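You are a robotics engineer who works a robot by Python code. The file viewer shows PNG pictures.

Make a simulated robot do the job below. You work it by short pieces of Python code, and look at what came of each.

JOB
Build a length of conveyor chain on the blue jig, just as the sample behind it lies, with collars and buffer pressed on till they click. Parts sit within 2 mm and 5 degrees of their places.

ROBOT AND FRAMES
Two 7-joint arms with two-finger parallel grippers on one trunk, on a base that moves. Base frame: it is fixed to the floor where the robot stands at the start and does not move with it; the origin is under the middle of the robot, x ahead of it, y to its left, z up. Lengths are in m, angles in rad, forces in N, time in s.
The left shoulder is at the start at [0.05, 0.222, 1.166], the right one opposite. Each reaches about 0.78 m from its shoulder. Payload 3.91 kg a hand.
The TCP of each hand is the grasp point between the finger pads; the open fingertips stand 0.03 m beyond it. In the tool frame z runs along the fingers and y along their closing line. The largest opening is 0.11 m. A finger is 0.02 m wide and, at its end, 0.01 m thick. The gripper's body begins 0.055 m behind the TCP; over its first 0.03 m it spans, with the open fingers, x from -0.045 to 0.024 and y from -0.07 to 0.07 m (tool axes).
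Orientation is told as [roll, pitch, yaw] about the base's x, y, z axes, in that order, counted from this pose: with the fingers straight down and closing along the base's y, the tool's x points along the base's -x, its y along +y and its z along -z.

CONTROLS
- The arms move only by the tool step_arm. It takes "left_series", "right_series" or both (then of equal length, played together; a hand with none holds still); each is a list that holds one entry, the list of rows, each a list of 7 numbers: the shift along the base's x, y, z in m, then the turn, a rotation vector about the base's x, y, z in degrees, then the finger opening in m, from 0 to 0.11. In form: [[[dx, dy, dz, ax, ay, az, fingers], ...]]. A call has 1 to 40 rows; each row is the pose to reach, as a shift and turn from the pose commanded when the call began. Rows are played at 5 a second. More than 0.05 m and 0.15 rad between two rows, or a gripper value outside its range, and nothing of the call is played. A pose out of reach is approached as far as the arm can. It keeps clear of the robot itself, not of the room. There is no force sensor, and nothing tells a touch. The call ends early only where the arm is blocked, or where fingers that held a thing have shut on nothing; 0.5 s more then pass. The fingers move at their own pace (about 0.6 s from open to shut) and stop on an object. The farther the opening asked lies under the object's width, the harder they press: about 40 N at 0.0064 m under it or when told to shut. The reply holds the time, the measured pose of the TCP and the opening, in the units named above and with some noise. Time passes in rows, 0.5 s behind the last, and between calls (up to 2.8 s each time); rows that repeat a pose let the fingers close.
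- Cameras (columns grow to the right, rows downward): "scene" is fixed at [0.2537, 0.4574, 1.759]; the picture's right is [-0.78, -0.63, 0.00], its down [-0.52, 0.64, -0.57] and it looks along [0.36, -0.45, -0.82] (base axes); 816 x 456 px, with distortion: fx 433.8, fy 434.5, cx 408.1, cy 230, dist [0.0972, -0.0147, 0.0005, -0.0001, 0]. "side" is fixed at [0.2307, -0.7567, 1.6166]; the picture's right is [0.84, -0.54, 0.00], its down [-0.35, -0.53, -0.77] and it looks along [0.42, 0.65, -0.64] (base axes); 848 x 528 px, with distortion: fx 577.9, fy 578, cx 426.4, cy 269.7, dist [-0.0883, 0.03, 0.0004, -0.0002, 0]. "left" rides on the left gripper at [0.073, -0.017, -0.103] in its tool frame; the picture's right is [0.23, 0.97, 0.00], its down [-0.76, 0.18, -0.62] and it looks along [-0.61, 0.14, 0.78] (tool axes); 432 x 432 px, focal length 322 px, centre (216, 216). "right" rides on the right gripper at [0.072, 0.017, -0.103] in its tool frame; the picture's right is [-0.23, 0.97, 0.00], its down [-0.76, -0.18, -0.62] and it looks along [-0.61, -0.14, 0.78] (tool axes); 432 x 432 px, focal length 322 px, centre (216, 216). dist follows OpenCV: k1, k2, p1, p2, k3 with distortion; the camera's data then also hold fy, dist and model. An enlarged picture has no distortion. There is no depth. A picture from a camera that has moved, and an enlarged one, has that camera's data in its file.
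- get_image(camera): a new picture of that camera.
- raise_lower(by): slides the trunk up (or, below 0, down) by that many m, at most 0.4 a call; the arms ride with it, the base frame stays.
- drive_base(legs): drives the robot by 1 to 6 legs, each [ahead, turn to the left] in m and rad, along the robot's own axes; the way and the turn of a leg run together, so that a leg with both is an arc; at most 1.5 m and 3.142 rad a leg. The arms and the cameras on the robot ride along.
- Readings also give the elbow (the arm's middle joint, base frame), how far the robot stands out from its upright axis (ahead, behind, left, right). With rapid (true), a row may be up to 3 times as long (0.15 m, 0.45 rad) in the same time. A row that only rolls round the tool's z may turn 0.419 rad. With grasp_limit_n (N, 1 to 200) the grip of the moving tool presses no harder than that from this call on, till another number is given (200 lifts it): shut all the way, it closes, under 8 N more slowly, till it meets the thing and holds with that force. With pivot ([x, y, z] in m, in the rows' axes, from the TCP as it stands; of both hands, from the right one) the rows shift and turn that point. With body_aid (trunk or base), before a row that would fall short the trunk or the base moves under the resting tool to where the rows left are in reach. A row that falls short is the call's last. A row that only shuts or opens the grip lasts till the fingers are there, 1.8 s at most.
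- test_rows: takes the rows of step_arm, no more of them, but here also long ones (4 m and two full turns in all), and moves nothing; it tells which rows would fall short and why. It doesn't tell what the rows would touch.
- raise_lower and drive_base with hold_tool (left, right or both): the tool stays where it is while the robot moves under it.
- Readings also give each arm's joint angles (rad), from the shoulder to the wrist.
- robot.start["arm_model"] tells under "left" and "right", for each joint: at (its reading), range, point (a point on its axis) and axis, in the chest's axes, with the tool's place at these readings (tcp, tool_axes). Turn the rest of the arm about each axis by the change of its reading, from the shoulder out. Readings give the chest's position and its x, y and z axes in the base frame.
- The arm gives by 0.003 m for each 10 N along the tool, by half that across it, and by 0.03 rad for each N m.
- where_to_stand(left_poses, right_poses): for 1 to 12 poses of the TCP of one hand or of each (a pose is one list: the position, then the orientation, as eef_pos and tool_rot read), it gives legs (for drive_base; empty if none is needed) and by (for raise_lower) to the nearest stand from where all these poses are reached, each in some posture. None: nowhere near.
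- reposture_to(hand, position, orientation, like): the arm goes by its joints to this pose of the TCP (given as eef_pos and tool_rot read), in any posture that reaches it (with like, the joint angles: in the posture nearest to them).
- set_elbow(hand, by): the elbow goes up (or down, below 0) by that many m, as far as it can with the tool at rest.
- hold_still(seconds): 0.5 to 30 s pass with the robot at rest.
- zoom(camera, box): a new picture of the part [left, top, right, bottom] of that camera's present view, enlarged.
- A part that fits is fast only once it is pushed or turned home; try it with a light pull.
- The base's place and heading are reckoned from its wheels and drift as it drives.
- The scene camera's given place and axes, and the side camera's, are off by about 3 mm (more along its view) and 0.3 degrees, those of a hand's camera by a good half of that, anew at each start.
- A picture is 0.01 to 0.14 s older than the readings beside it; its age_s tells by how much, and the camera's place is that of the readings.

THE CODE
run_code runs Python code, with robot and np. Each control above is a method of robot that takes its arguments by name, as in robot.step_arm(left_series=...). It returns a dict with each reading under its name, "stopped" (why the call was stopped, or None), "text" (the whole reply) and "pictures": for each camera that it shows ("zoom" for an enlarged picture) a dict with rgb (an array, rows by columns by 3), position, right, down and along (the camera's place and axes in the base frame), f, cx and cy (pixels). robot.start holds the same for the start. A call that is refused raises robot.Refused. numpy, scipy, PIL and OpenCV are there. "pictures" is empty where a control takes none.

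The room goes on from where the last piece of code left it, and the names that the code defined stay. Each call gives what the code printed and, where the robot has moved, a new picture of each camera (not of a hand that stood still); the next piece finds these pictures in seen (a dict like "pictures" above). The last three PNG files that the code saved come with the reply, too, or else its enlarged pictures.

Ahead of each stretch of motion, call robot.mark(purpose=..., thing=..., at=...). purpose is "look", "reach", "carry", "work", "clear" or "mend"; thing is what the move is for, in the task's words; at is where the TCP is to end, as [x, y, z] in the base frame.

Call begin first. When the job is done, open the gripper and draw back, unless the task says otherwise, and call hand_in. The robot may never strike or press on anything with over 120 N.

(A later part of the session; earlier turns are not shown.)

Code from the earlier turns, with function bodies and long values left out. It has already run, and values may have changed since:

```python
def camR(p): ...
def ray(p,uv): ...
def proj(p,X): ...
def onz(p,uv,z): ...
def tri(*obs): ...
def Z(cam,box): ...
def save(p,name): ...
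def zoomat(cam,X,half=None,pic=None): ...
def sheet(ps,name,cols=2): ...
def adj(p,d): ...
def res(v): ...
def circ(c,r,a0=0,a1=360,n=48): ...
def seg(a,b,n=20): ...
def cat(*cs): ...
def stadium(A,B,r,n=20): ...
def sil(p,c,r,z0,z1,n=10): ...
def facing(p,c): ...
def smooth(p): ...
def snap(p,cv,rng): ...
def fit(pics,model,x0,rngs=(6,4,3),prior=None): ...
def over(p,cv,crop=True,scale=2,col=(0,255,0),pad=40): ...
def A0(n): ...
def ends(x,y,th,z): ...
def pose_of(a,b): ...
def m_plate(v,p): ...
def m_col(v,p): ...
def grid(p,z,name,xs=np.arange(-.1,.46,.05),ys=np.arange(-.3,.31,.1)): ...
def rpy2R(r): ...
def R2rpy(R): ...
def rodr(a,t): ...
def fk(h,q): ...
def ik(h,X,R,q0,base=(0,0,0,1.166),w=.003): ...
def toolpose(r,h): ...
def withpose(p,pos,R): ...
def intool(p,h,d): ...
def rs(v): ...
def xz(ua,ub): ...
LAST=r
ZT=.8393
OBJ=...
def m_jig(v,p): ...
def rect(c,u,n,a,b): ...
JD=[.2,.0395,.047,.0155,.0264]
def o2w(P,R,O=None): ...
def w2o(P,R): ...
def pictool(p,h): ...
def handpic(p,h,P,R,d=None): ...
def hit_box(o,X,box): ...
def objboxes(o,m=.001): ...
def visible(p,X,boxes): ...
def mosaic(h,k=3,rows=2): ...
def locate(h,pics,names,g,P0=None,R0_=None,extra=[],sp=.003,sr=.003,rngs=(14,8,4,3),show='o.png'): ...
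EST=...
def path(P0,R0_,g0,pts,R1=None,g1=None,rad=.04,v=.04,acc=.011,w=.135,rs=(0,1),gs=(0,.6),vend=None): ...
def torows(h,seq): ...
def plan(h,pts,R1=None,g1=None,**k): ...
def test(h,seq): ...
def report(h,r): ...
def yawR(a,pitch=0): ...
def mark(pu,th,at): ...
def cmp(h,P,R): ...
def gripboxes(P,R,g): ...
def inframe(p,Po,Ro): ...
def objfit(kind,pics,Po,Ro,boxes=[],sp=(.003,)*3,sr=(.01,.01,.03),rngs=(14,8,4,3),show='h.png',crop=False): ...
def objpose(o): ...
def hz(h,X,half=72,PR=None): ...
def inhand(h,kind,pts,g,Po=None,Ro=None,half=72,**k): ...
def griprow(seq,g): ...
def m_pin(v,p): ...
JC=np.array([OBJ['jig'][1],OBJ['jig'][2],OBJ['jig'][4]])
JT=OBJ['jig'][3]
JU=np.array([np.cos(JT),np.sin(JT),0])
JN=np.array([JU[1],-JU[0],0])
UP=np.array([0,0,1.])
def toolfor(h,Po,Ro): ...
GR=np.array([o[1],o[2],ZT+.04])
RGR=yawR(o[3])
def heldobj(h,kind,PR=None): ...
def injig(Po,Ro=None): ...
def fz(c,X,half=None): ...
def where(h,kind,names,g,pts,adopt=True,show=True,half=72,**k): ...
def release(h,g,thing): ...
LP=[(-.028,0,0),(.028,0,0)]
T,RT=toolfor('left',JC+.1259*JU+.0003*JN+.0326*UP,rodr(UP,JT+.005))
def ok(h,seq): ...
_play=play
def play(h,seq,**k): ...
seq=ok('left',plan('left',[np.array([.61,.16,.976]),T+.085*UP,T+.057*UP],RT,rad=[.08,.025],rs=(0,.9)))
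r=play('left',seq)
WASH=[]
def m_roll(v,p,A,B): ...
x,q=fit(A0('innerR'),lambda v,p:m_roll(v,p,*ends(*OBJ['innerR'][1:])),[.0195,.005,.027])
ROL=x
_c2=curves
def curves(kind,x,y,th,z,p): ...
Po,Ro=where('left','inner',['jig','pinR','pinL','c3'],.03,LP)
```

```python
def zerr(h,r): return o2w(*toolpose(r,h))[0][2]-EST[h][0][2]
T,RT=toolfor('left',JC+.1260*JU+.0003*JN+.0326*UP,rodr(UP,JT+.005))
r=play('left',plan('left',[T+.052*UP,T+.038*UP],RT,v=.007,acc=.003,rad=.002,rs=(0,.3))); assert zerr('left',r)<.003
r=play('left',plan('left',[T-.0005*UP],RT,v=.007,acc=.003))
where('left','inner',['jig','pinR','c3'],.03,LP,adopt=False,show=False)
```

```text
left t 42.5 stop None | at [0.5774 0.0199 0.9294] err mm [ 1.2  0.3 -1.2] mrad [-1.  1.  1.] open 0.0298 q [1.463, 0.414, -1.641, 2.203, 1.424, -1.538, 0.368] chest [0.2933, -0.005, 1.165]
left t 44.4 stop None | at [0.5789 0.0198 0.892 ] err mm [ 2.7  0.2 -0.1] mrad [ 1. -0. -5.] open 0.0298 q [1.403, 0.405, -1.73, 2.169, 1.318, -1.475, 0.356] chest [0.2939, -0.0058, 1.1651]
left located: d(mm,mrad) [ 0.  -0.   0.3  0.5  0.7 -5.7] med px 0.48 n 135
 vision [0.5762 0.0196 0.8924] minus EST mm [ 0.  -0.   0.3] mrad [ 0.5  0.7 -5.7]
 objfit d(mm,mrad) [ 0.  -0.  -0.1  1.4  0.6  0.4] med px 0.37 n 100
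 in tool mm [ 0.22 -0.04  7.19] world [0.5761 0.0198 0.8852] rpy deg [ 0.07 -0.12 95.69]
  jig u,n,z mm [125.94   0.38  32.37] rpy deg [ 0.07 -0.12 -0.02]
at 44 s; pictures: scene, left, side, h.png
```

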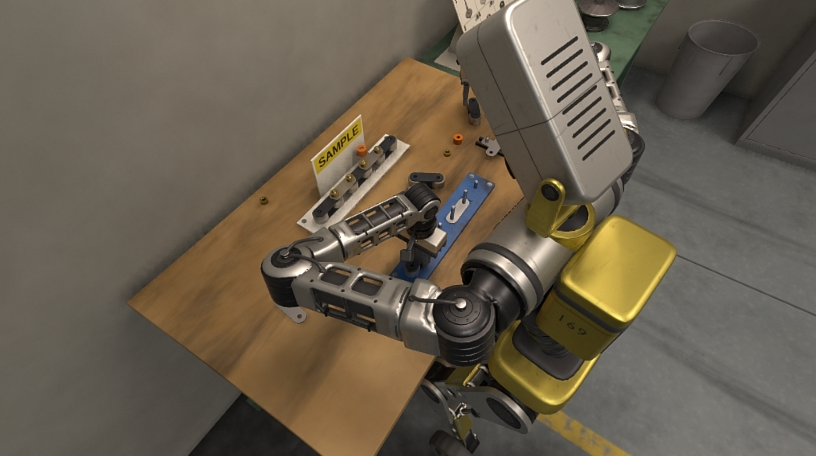

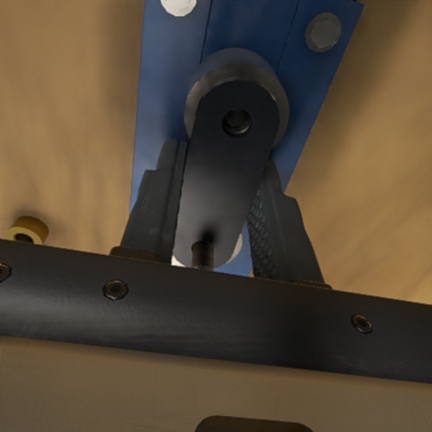

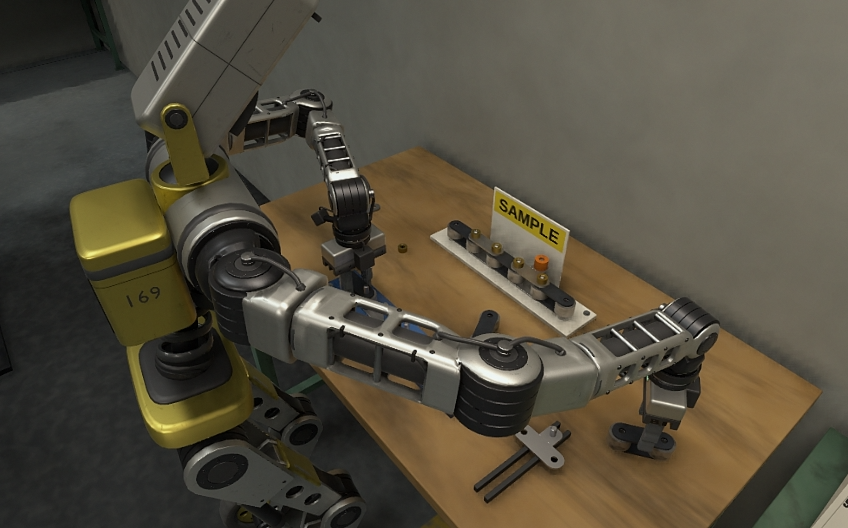

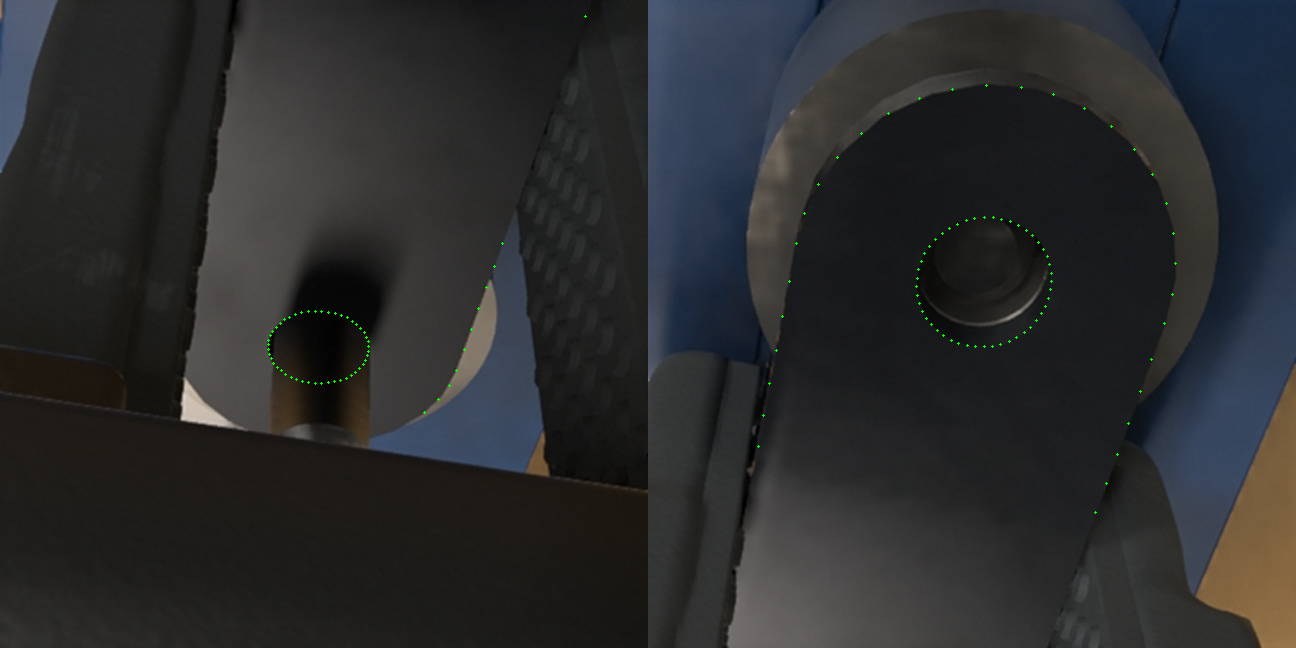

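```python
OBJ['linkL']=['inner',*(JC+.12594*JU+.0003*JN)[:2],JT,JC[2]+.0324]
P1=release('left',.05,'inner link')
o=OBJ['plain']; GP=np.array([o[1],o[2],ZT+.0307]); RGP=yawR(o[3])
seq=ok('left',plan('left',[P1+.08*UP,GP+.075*UP,GP+.018*UP],RGP,.05,rad=.035,rs=(.14,.92)))
mark('reach','outer plate',GP); play('left',seq)
pics=mosaic('right'); P,R=locate('right',pics,['innerR'],.055,*EST['right']); cmp('right',P,R)
for n in ['linkL','pinL']:
    Po,Ro=objpose(OBJ[n]); injig(*objfit(OBJ[n][0],[fz('scene',Po)],Po,Ro,sum([objboxes(o) for m,o in OBJ.items() if m!=n],[]),sp=(.002,.002,.0002),sr=(.001,.001,.03),rngs=(5,3),crop=True))
```

```text
left t 44.9 stop None | at [0.5791 0.0197 0.892 ] err mm [ 2.9  0.1 -0.1] mrad [ 1. -0. -5.] open 0.0498 q [1.403, 0.405, -1.73, 2.168, 1.318, -1.473, 0.354] chest [0.2938, -0.0059, 1.1651]
 wrist dist 0.290..0.397 18 rows: every row is in reach
left t 48.8 stop None | at [0.7325 0.2952 0.8873] err mm [ 1.3 -0.  -0.7] mrad [ 0.  5. -2.] open 0.0498 q [1.386, 1.117, -1.627, 1.78, 1.445, -1.374, 0.717] chest [0.2927, -0.0066, 1.1664]
right located: d(mm,mrad) [-1.3 -0.2  0.  -0.7 -0.6 -1.6] med px 0.25 n 171
 vision [ 0.7803 -0.5144  0.9153] minus EST mm [-1.3 -0.2  0. ] mrad [-0.7 -0.6 -1.6]
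 objfit d(mm,mrad) [ 0.3 -0.  -0.   0.   0.  -2.8] med px 0.17 n 115
  jig u,n,z mm [125.87   0.61  32.4 ] rpy deg [ 0.   -0.   -0.16]
 objfit d(mm,mrad) [ 0.1  0.4  0.  -0.   0.2 -4.1] med px 0.26 n 151
  jig u,n,z mm [63.2  0.7  0.6] rpy deg [ 0.01  0.   -0.29]
at 49 s; pictures: scene, left, side, o.png, h.png
```

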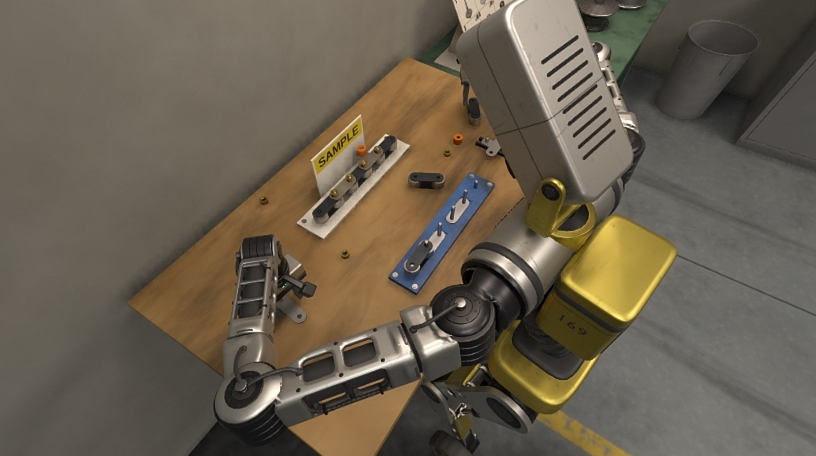

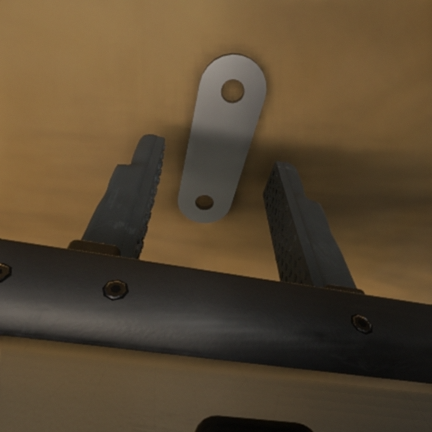

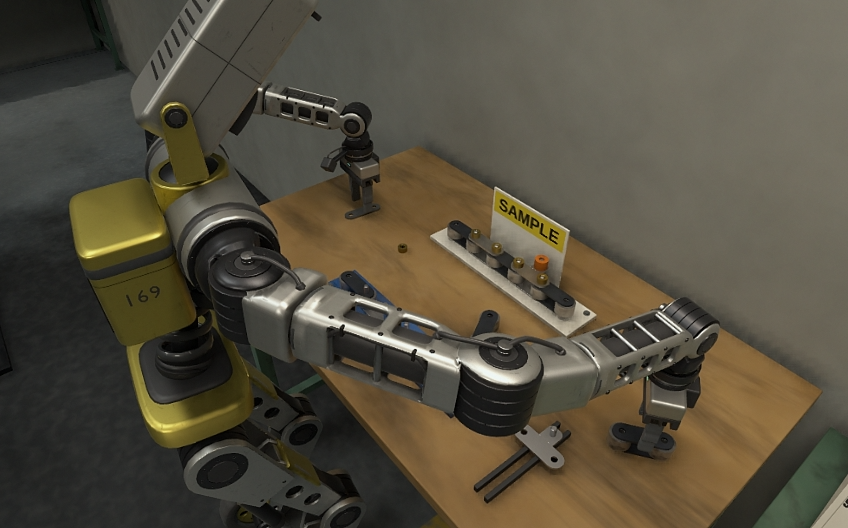

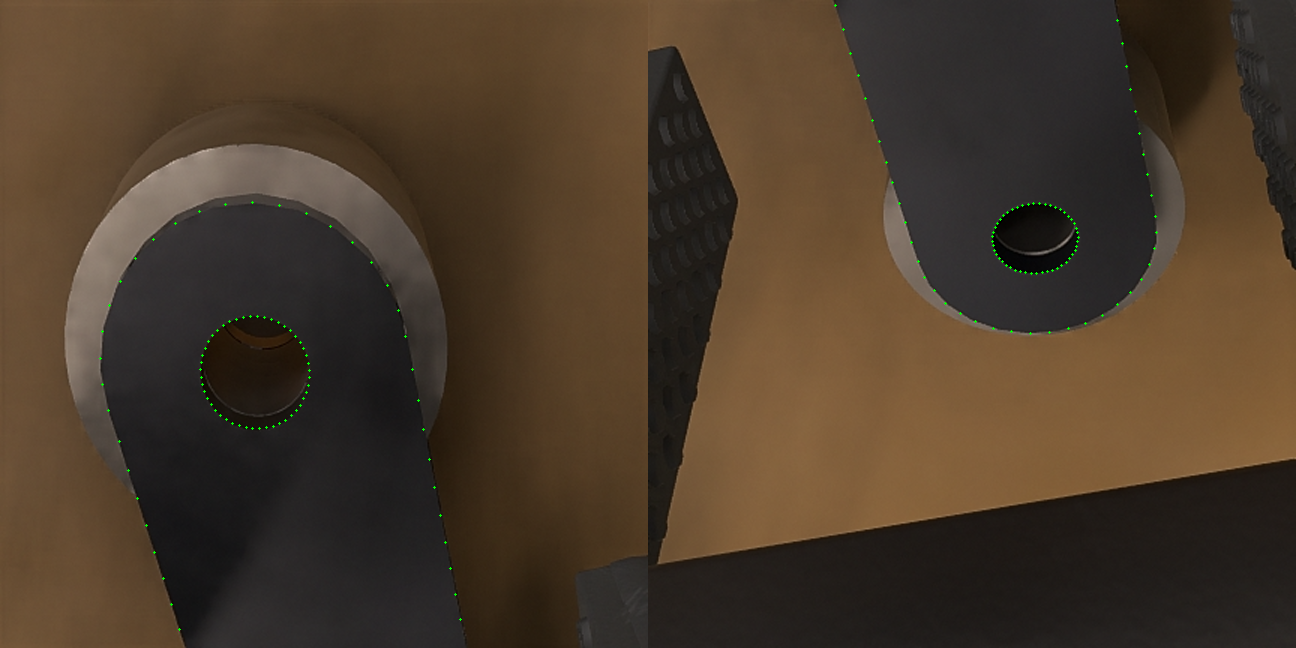

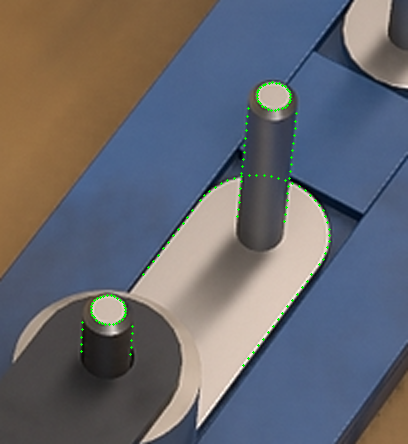

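```python
OBJ['pinL'][1:4]=[*(JC+.0632*JU+.0005*JN)[:2],JT-.005]
EST['right']=(P,R); G=GR
mark('reach','inner link',G)
r=play('right',ok('right',griprow(plan('right',[G],RGR,.048,acc=.008),0.0)),grasp_limit_n=40); assert .026<r['right_opening']<.033
inhand('right','inner',LP,.03,*objpose(OBJ.pop('innerR')),show=None)
T,RT=toolfor('right',JC-.126*JU+.0001*JN+.0324*UP,rodr(UP,JT-np.pi-.002))
seq=ok('right',plan('right',[G+.095*UP,T+.085*UP,T+.057*UP],RT,rad=[.05,.025],rs=(.1,.9)))
mark('carry','inner link',T); play('right',seq)
Po,Ro=where('right','inner',['jig','pinR','pinL','c3','c4','innerM','tab','buffer'],.03,LP)
injig(*objfit('innerx',[fz('scene',Po-.02*UP),fz('side',Po-.02*UP)],Po,Ro,gripboxes(*EST['right'],.03),sr=(.003,.003,.003),rngs=(4,3),crop=True,show='f.png'))
```

```text
wrist dist 0.533..0.539 6 rows: every row is in reach
right t 50.6 stop None | at [ 0.7843 -0.513   0.8798] err mm [2.7 1.2 0.5] mrad [ 6. -1. -0.] open 0.0295 q [1.417, 0.965, -1.676, 0.927, -1.497, 1.333, -2.354] chest [0.2927, -0.0068, 1.1664]
 objfit d(mm,mrad) [-0.3  0.3  0.3 -1.   0.6  1.2] med px 0.22 n 118
 in tool mm [ 0.41 -0.02  7.8 ] world [ 0.7813 -0.5139  0.8715] rpy deg [ -0.06  -0.02 -49.93]
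 wrist dist 0.268..0.538 15 rows: every row is in reach
right t 54.1 stop None | at [ 0.6034 -0.2304  0.9505] err mm [2.5 1.  0.4] mrad [-1.  4.  6.] open 0.0298 q [1.574, 1.084, -1.674, 2.318, -1.639, 1.496, -0.478] chest [0.2937, -0.0072, 1.1647]
right located: d(mm,mrad) [ 0.3  0.2 -0.5 -0.4  0.5  3.9] med px 0.25 n 259
 vision [ 0.6012 -0.2311  0.9496] minus EST mm [ 0.3  0.2 -0.5] mrad [-0.4  0.5  3.9]
 objfit d(mm,mrad) [-0.  -0.  -0.1 -0.6  0.5  0.1] med px 0.26 n 115
 in tool mm [ 0.38 -0.06  7.87] world [ 0.6011 -0.2308  0.9417] rpy deg [ -0.06  -0.05 -84.18]
  jig u,n,z mm [-125.86    0.39   88.84] rpy deg [  -0.06   -0.05 -179.88]
 objfit d(mm,mrad) [ 0.3 -0.1  1.2 -0.4  0.2  0.5] med px 0.41 n 226
  jig u,n,z mm [-126.01    0.64   90.01] rpy deg [  -0.08   -0.08 -179.85]
at 54 s; pictures: scene, right, side, o.png, h.png, f.png
```

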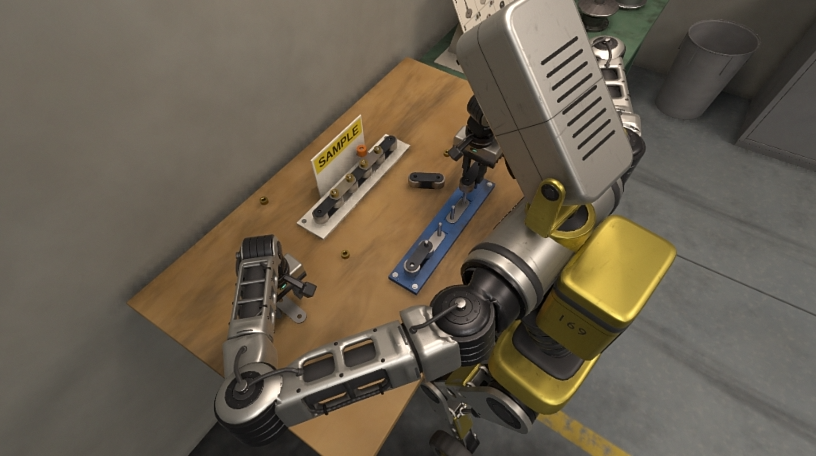

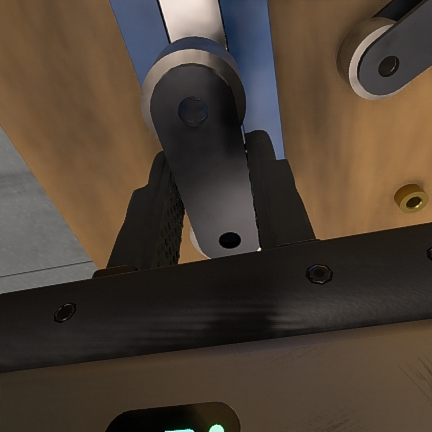

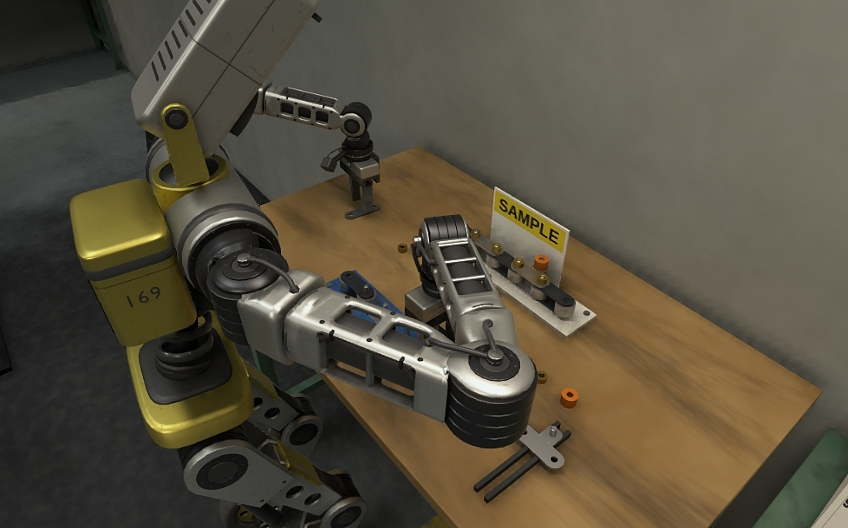

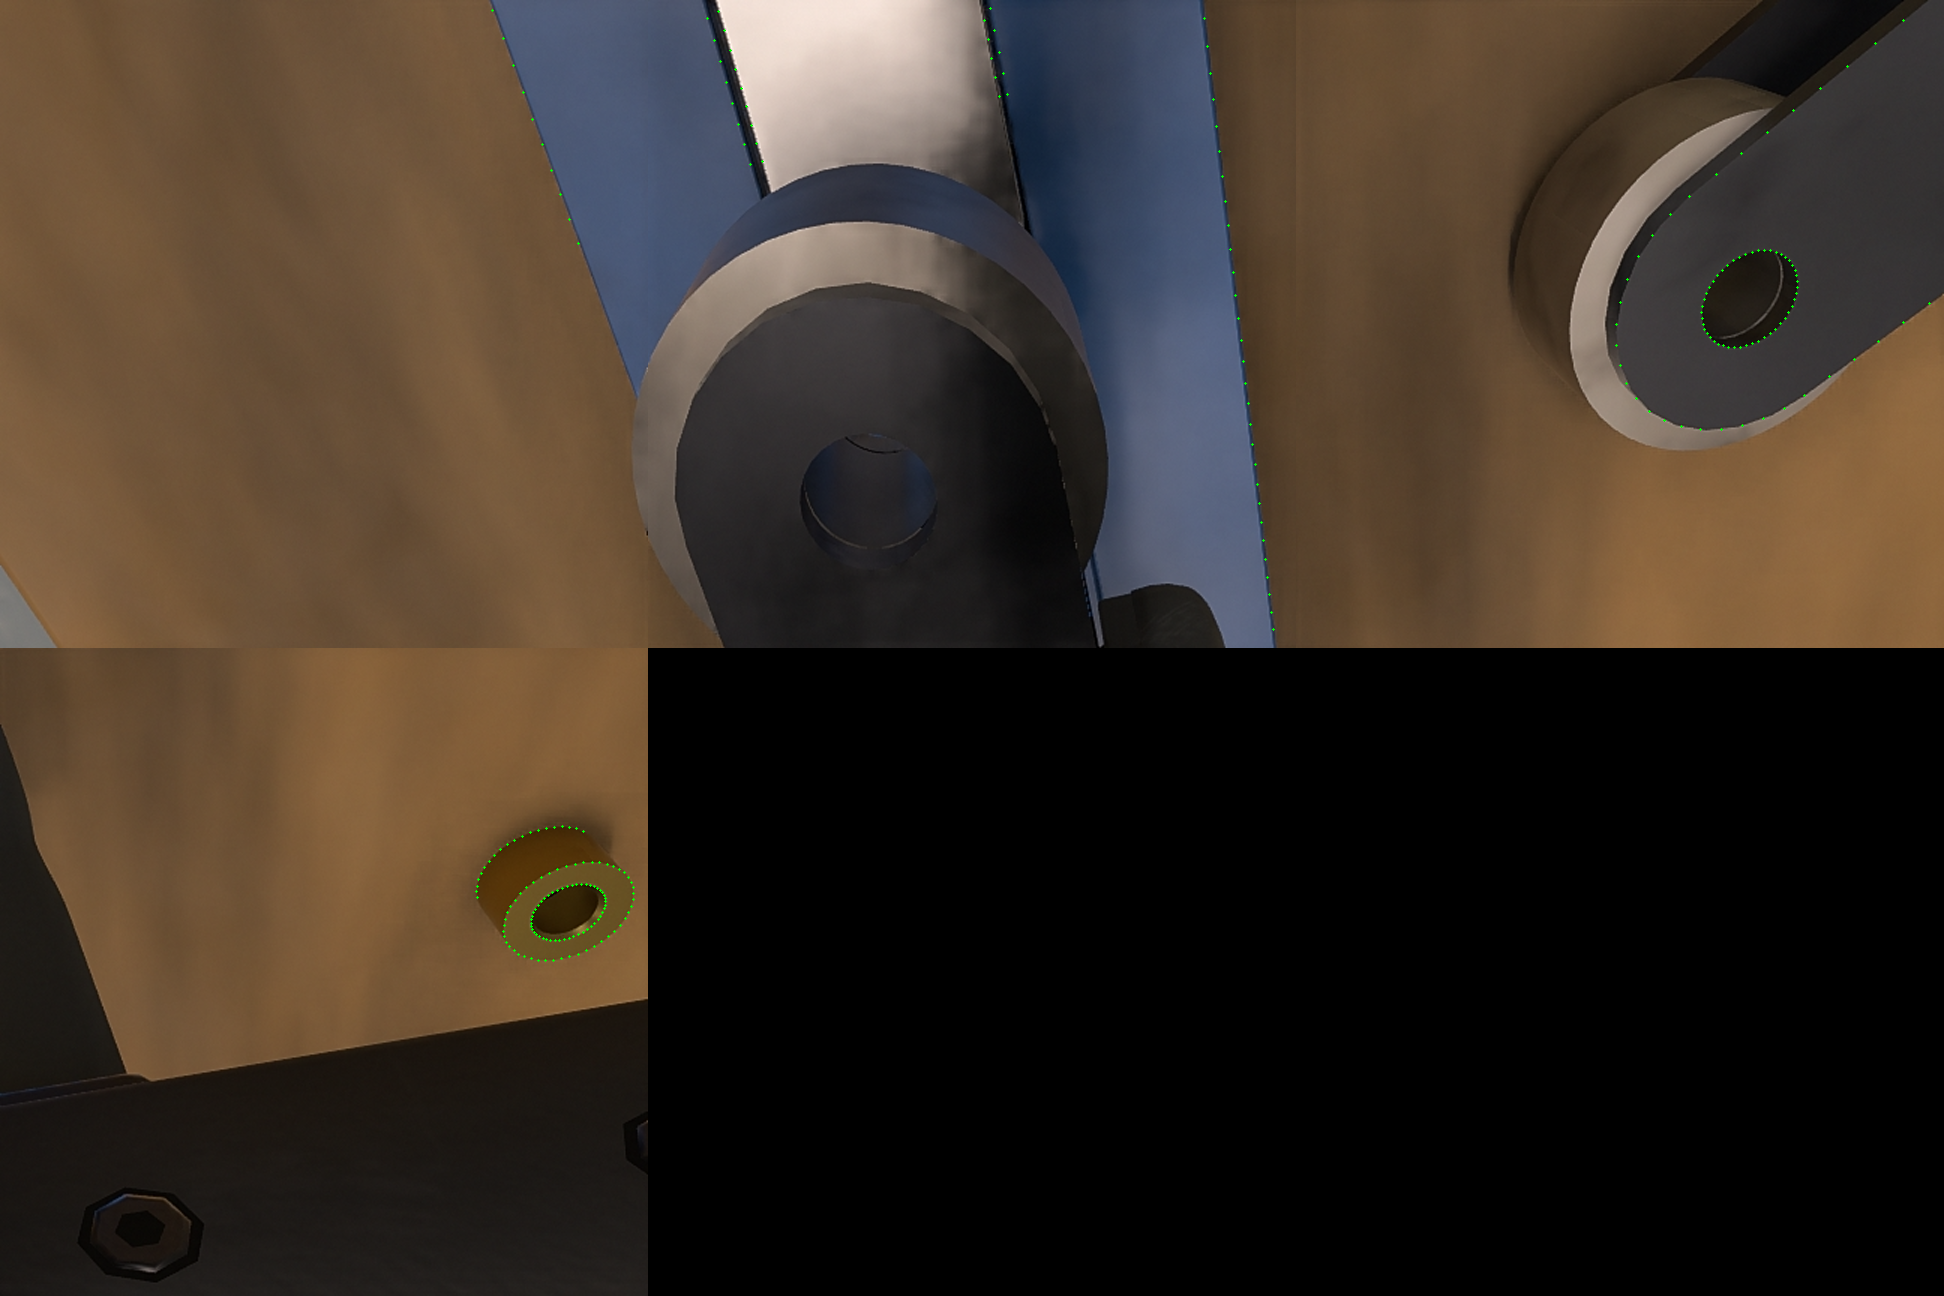

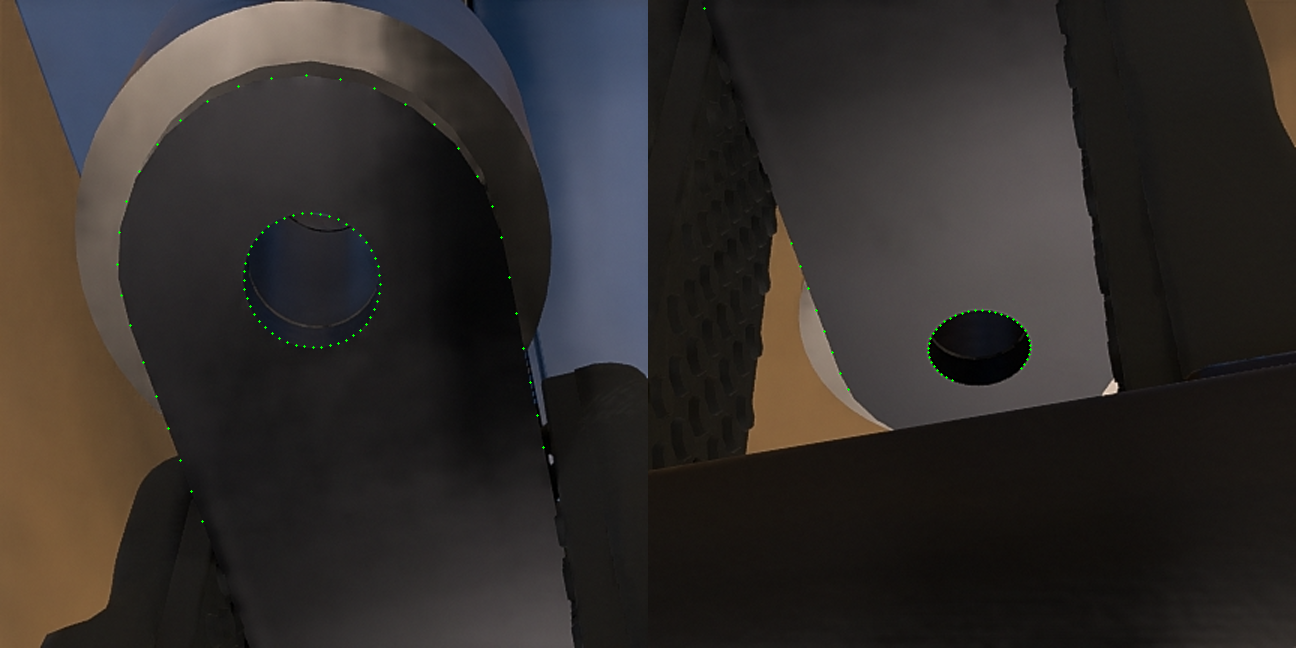

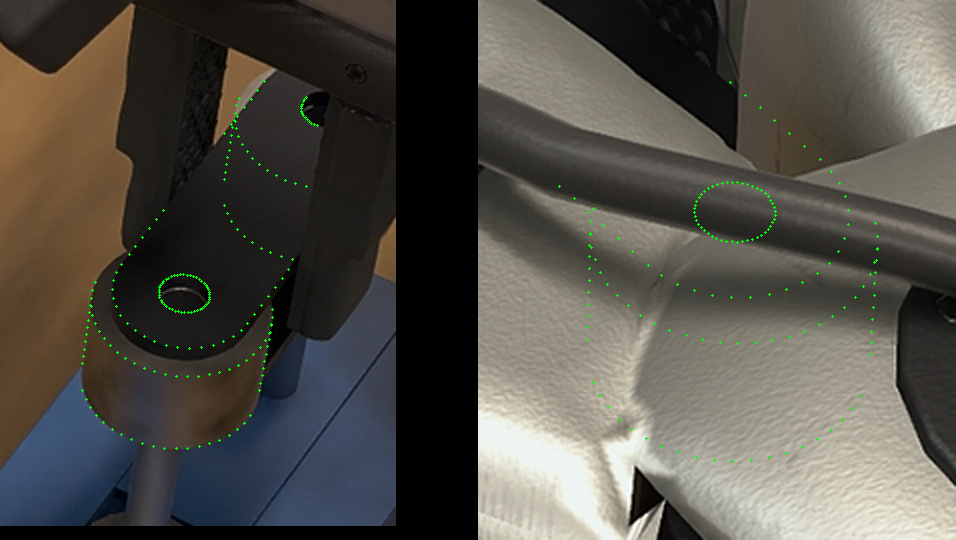

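```python
T,RT=toolfor('right',JC-.1258*JU+.0001*JN+.0324*UP,rodr(UP,JT-np.pi-.001))
r=play('right',plan('right',[T+.052*UP,T+.038*UP],RT,v=.007,acc=.003,rad=.002,rs=(0,.3))); assert zerr('right',r)<.003
r=play('right',plan('right',[T-.0007*UP],RT,v=.007,acc=.003))
Po,Ro=where('right','inner',['jig','pinR','c4','innerM'],.03,LP,adopt=False,show=False)
injig(*objfit('innerx',[fz('scene',Po-.02*UP)],Po,Ro,gripboxes(*EST['right'],.03),sp=(.003,.003,.0001),sr=(.003,.003,.003),rngs=(4,3),crop=True,show='f.png'))
```

```text
right t 55.4 stop None | at [ 0.6019 -0.2316  0.9316] err mm [ 1.  -0.4  0.5] mrad [ 4. -4. -5.] open 0.0298 q [1.559, 1.084, -1.733, 2.313, -1.695, 1.442, -0.468] chest [0.2937, -0.0071, 1.165]
right t 57.2 stop None | at [ 0.6035 -0.2313  0.893 ] err mm [ 2.6 -0.1  0.6] mrad [ 3. -2. -5.] open 0.0298 q [1.466, 1.065, -1.782, 2.279, -1.812, 1.37, -0.463] chest [0.2936, -0.007, 1.165]
right located: d(mm,mrad) [ 0.6 -0.1  1.2  0.  -5.2 -1.8] med px 0.47 n 105
 vision [ 0.6015 -0.2312  0.8937] minus EST mm [ 0.6 -0.1  1.2] mrad [ 0.  -5.2 -1.8]
 objfit d(mm,mrad) [-0.   0.  -0.  -0.6  0.6 -0.3] med px 0.29 n 99
 in tool mm [ 0.42 -0.06  7.9 ] world [ 0.6014 -0.2308  0.8858] rpy deg [  0.26  -0.06 -84.47]
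  jig u,n,z mm [-125.9     0.68   32.89] rpy deg [  0.26  -0.06 179.82]
 objfit d(mm,mrad) [ 0.  -0.5  0.   0.1  0.1 -0.2] med px 0.25 n 140
  jig u,n,z mm [-126.4     0.66   32.89] rpy deg [  0.25  -0.05 179.81]
at 57 s; pictures: scene, right, side, h.png, f.png
```

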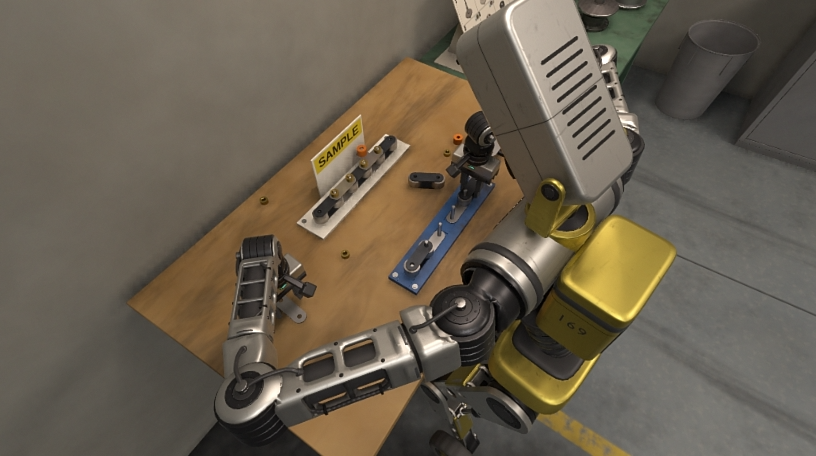

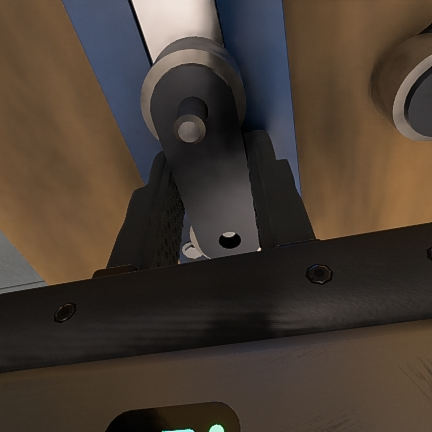

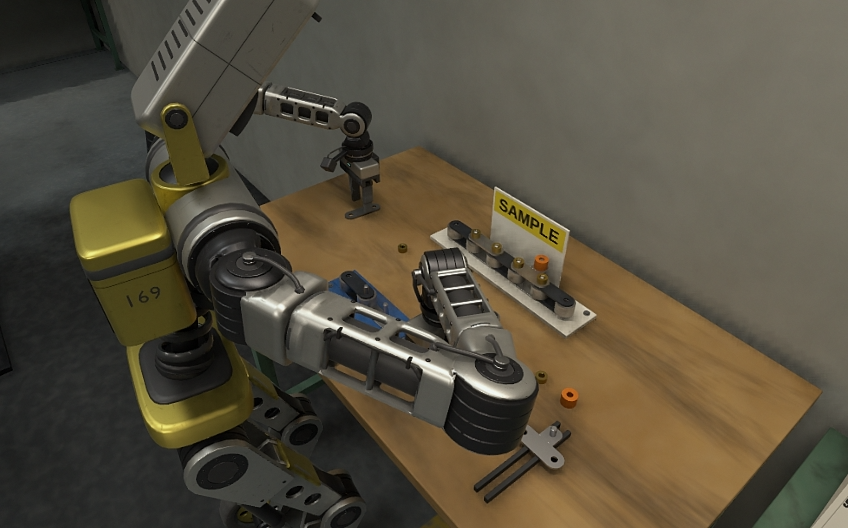

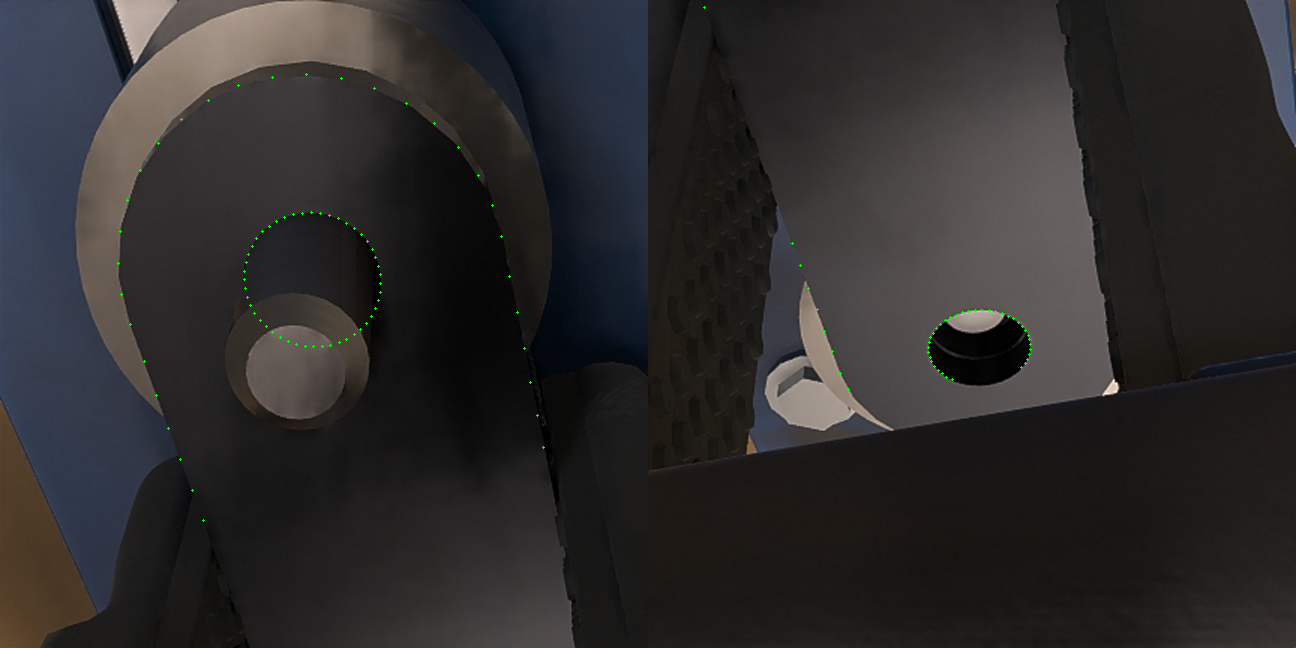

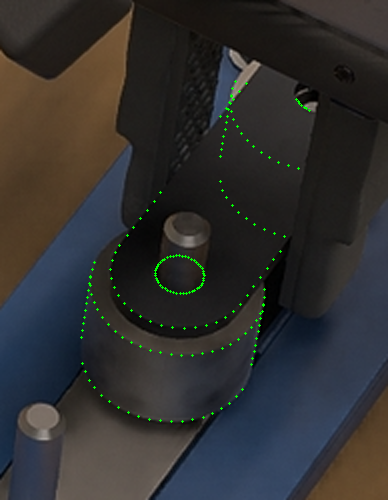

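```python
OBJ['linkR']=['inner',*(JC-.126*JU+.0003*JN)[:2],JT,JC[2]+.0324]
P1=release('right',.05,'inner link')
o=OBJ['innerM']; G=np.array([o[1],o[2],ZT+.04]); RG=yawR(o[3]-np.pi)
seq=ok('right',plan('right',[P1+.07*UP,G+.08*UP,G+.036*UP],RG,.055,rad=.03,rs=(.22,.95)))
mark('reach','inner link',G); play('right',seq)
pics=mosaic('right'); P,R=locate('right',pics,['innerM','jig','tab'],.055,*EST['right']); cmp('right',P,R)
def recheck(ns,cams=['scene'],**k):
    for n in ns:
        Po,Ro=objpose(OBJ[n]); print(n,end='')
        injig(*objfit(OBJ[n][0],[fz(c,Po) for c in cams],Po,Ro,sum([objboxes(o) for m,o in OBJ.items() if m!=n and (o[4]>OBJ[n][4] or o[0]=='pin')],[]),sp=(.002,.002,.0002 if len(cams)==1 else .002),sr=(.001,.001,.03),rngs=(5,3),crop=True,**k))
recheck(['linkR','pinL','pinR'])
```

```text
right t 57.8 stop None | at [ 0.6037 -0.2313  0.893 ] err mm [ 2.8 -0.1  0.6] mrad [ 3. -4. -5.] open 0.0495 q [1.464, 1.065, -1.782, 2.279, -1.813, 1.37, -0.463] chest [0.2935, -0.007, 1.165]
 wrist dist 0.269..0.393 13 rows: every row is in reach
right t 60.8 stop None | at [ 0.7228 -0.1962  0.9162] err mm [ 1.5 -0.   0.9] mrad [-2.  3. -4.] open 0.0558 q [1.51, 0.745, -1.686, 1.791, -1.646, 1.431, 0.386] chest [0.2916, -0.0061, 1.1658]
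right located: d(mm,mrad) [ 0.4 -0.3  1.3 -0.7  1.2 -4.1] med px 0.22 n 219
 vision [ 0.7217 -0.1965  0.9166] minus EST mm [ 0.4 -0.3  1.3] mrad [-0.7  1.2 -4.1]
linkR objfit d(mm,mrad) [ 0.5 -0.5  0.   0.  -0.  -4.6] med px 0.15 n 122
  jig u,n,z mm [-126.55    0.7    32.41] rpy deg [-0.   -0.   -0.26]
pinL objfit d(mm,mrad) [ 0.2 -0.   0.  -0.   0.2 -0.3] med px 0.25 n 151
  jig u,n,z mm [63.16  0.72  0.61] rpy deg [ 0.01  0.   -0.3 ]
pinR objfit d(mm,mrad) [ 0.2 -0.5  0.  -0.   0.2  5.9] med px 0.3 n 165
  jig u,n,z mm [-63.44   0.49   0.62] rpy deg [ 0.01 -0.    0.34]
at 61 s; pictures: scene, right, side, o.png, h.png
```

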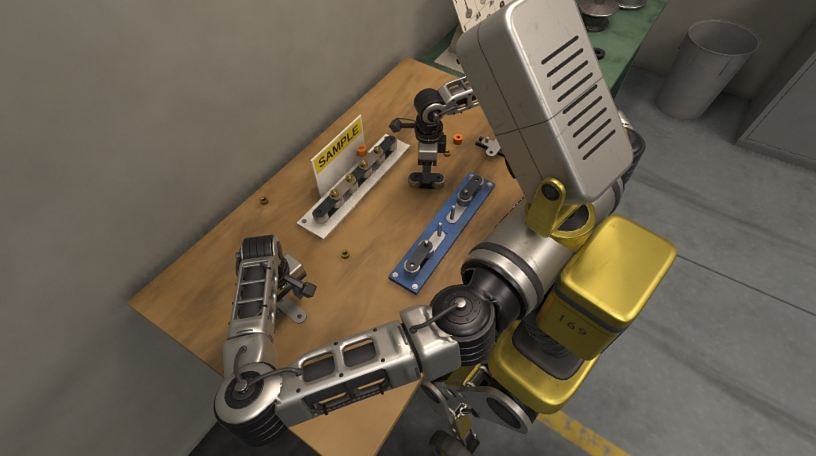

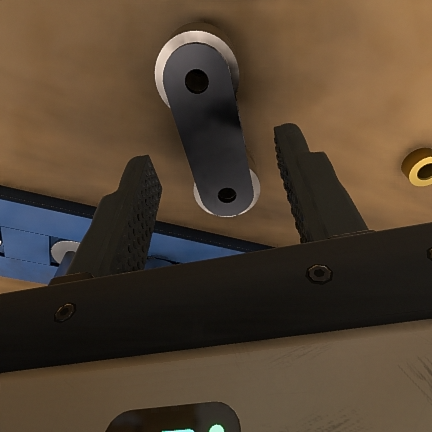

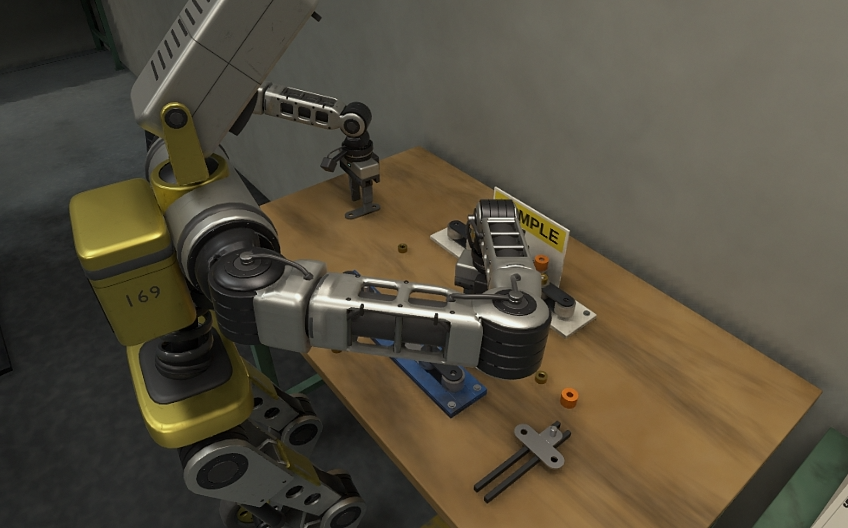

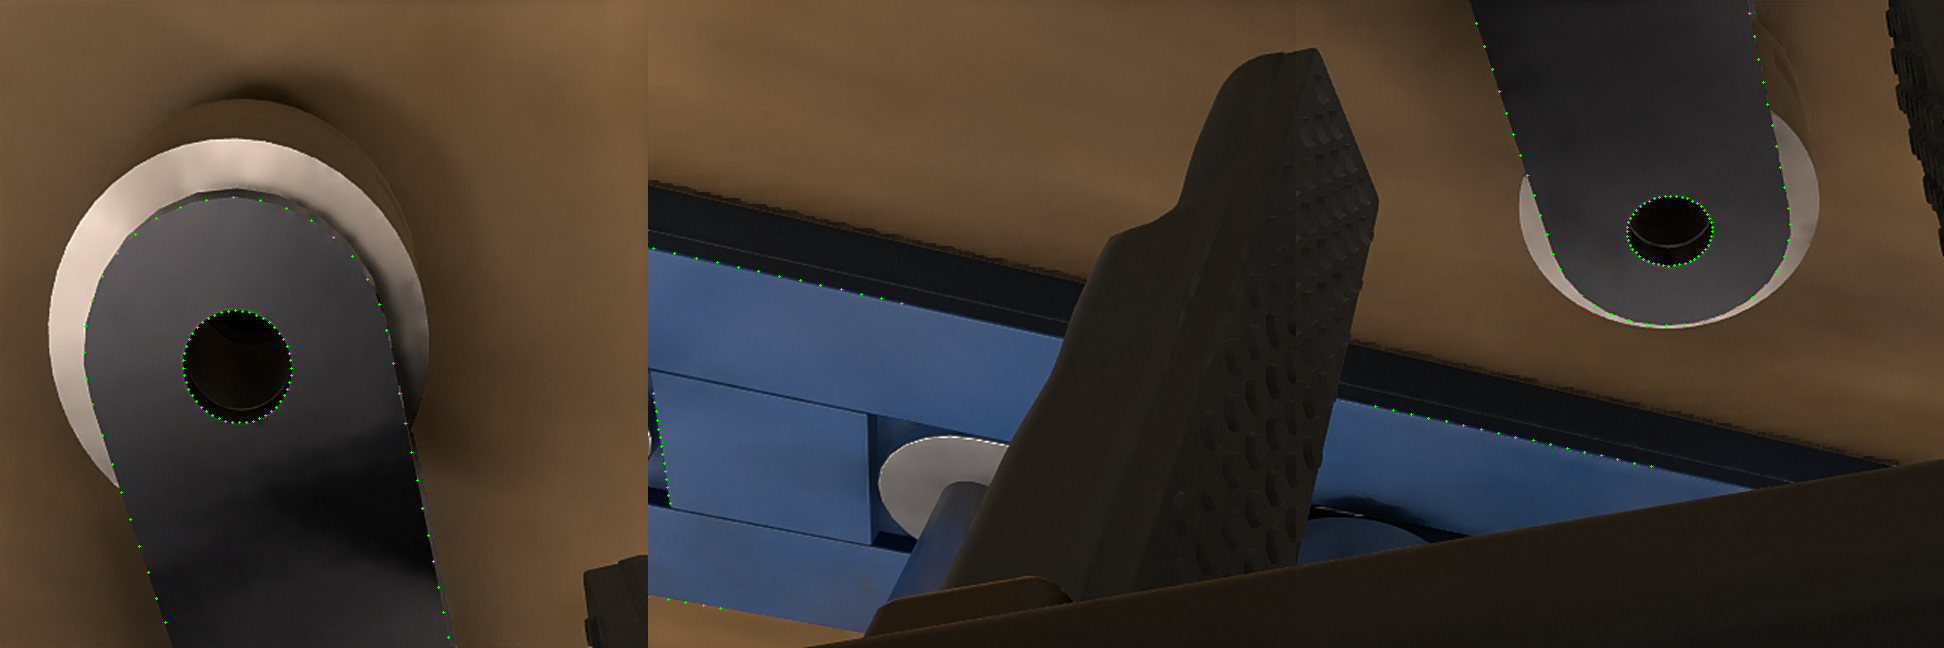

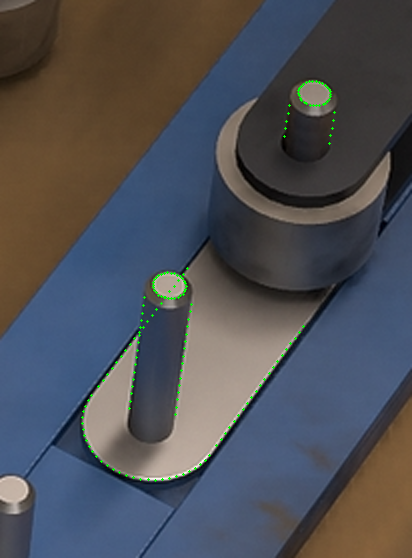

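```python
def setobj(n,kind,u,nn,z,dth=0): OBJ[n]=[kind,*(JC+u/1000*JU+nn/1000*JN)[:2],JT+np.radians(dth),JC[2]+z/1000]
setobj('pinR','pin',-63.4,.35,.6,.3); setobj('linkR','inner',-126.4,.5,32.4,-.25)
EST['right']=(P,R)
r=play('right',ok('right',griprow(plan('right',[G],RG,.048,acc=.008),0.0)),grasp_limit_n=40); assert .026<r['right_opening']<.033
inhand('right','inner',LP,.03,*objpose(OBJ.pop('innerM')),show=None)
T,RT=toolfor('right',JC-.0001*JU+.0002*JN+.0324*UP,rodr(UP,JT-.003))
seq=ok('right',plan('right',[G+.09*UP,T+.08*UP,T+.057*UP],RT,rad=[.04,.02],rs=(.1,.9)))
mark('carry','inner link',T); play('right',seq)
Po,Ro=where('right','inner',['jig','pinR','pinL','c3','c4','linkL'],.03,LP)
injig(*objfit('innerx',[fz('scene',Po-.02*UP)],Po,Ro,gripboxes(*EST['right'],.03),sp=(.003,.003,.0001),sr=(.003,.003,.003),rngs=(4,3),crop=True,show='f.png'))
```

```text
wrist dist 0.396..0.402 6 rows: every row is in reach
right t 62.7 stop None | at [ 0.7228 -0.1946  0.878 ] err mm [ 1.5  1.6 -1.3] mrad [ 2. -4.  4.] open 0.0296 q [1.436, 0.733, -1.717, 1.768, -1.721, 1.356, 0.382] chest [0.2916, -0.0062, 1.1658]
 objfit d(mm,mrad) [ 0.1  0.2  1.2 -1.8  1.9 -4.4] med px 0.24 n 120
 in tool mm [ 0.23 -0.11  6.89] world [ 0.7214 -0.196   0.8724] rpy deg [-0.02  0.15 35.84]
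 wrist dist 0.285..0.400 13 rows: every row is in reach
right t 65.7 stop None | at [ 0.5889 -0.1047  0.9477] err mm [ 0.3  1.2 -1.5] mrad [ 1. -1.  3.] open 0.0296 q [1.574, 0.606, -1.679, 2.26, -1.639, 1.484, -0.061] chest [0.2931, -0.0054, 1.1636]
right located: d(mm,mrad) [ 0.3 -0.3 -1.   0.  -1.7  2.2] med px 0.24 n 178
 vision [ 0.5889 -0.1061  0.9482] minus EST mm [ 0.3 -0.3 -1. ] mrad [ 0.  -1.7  2.2]
 objfit d(mm,mrad) [-0.  -0.  -0.2 -0.4 -0.3  0.3] med px 0.27 n 110
 in tool mm [ 0.18 -0.13  7.04] world [ 0.5888 -0.106   0.9412] rpy deg [-0.11  0.03 95.68]
  jig u,n,z mm [-0.44  0.5  88.3 ] rpy deg [-0.11  0.03 -0.03]
 objfit d(mm,mrad) [-0.   0.   0.  -0.  -0.   0.2] med px 0.22 n 141
  jig u,n,z mm [-0.43  0.46 88.3 ] rpy deg [-0.12  0.03 -0.01]
at 66 s; pictures: scene, right, side, o.png, h.png, f.png
```

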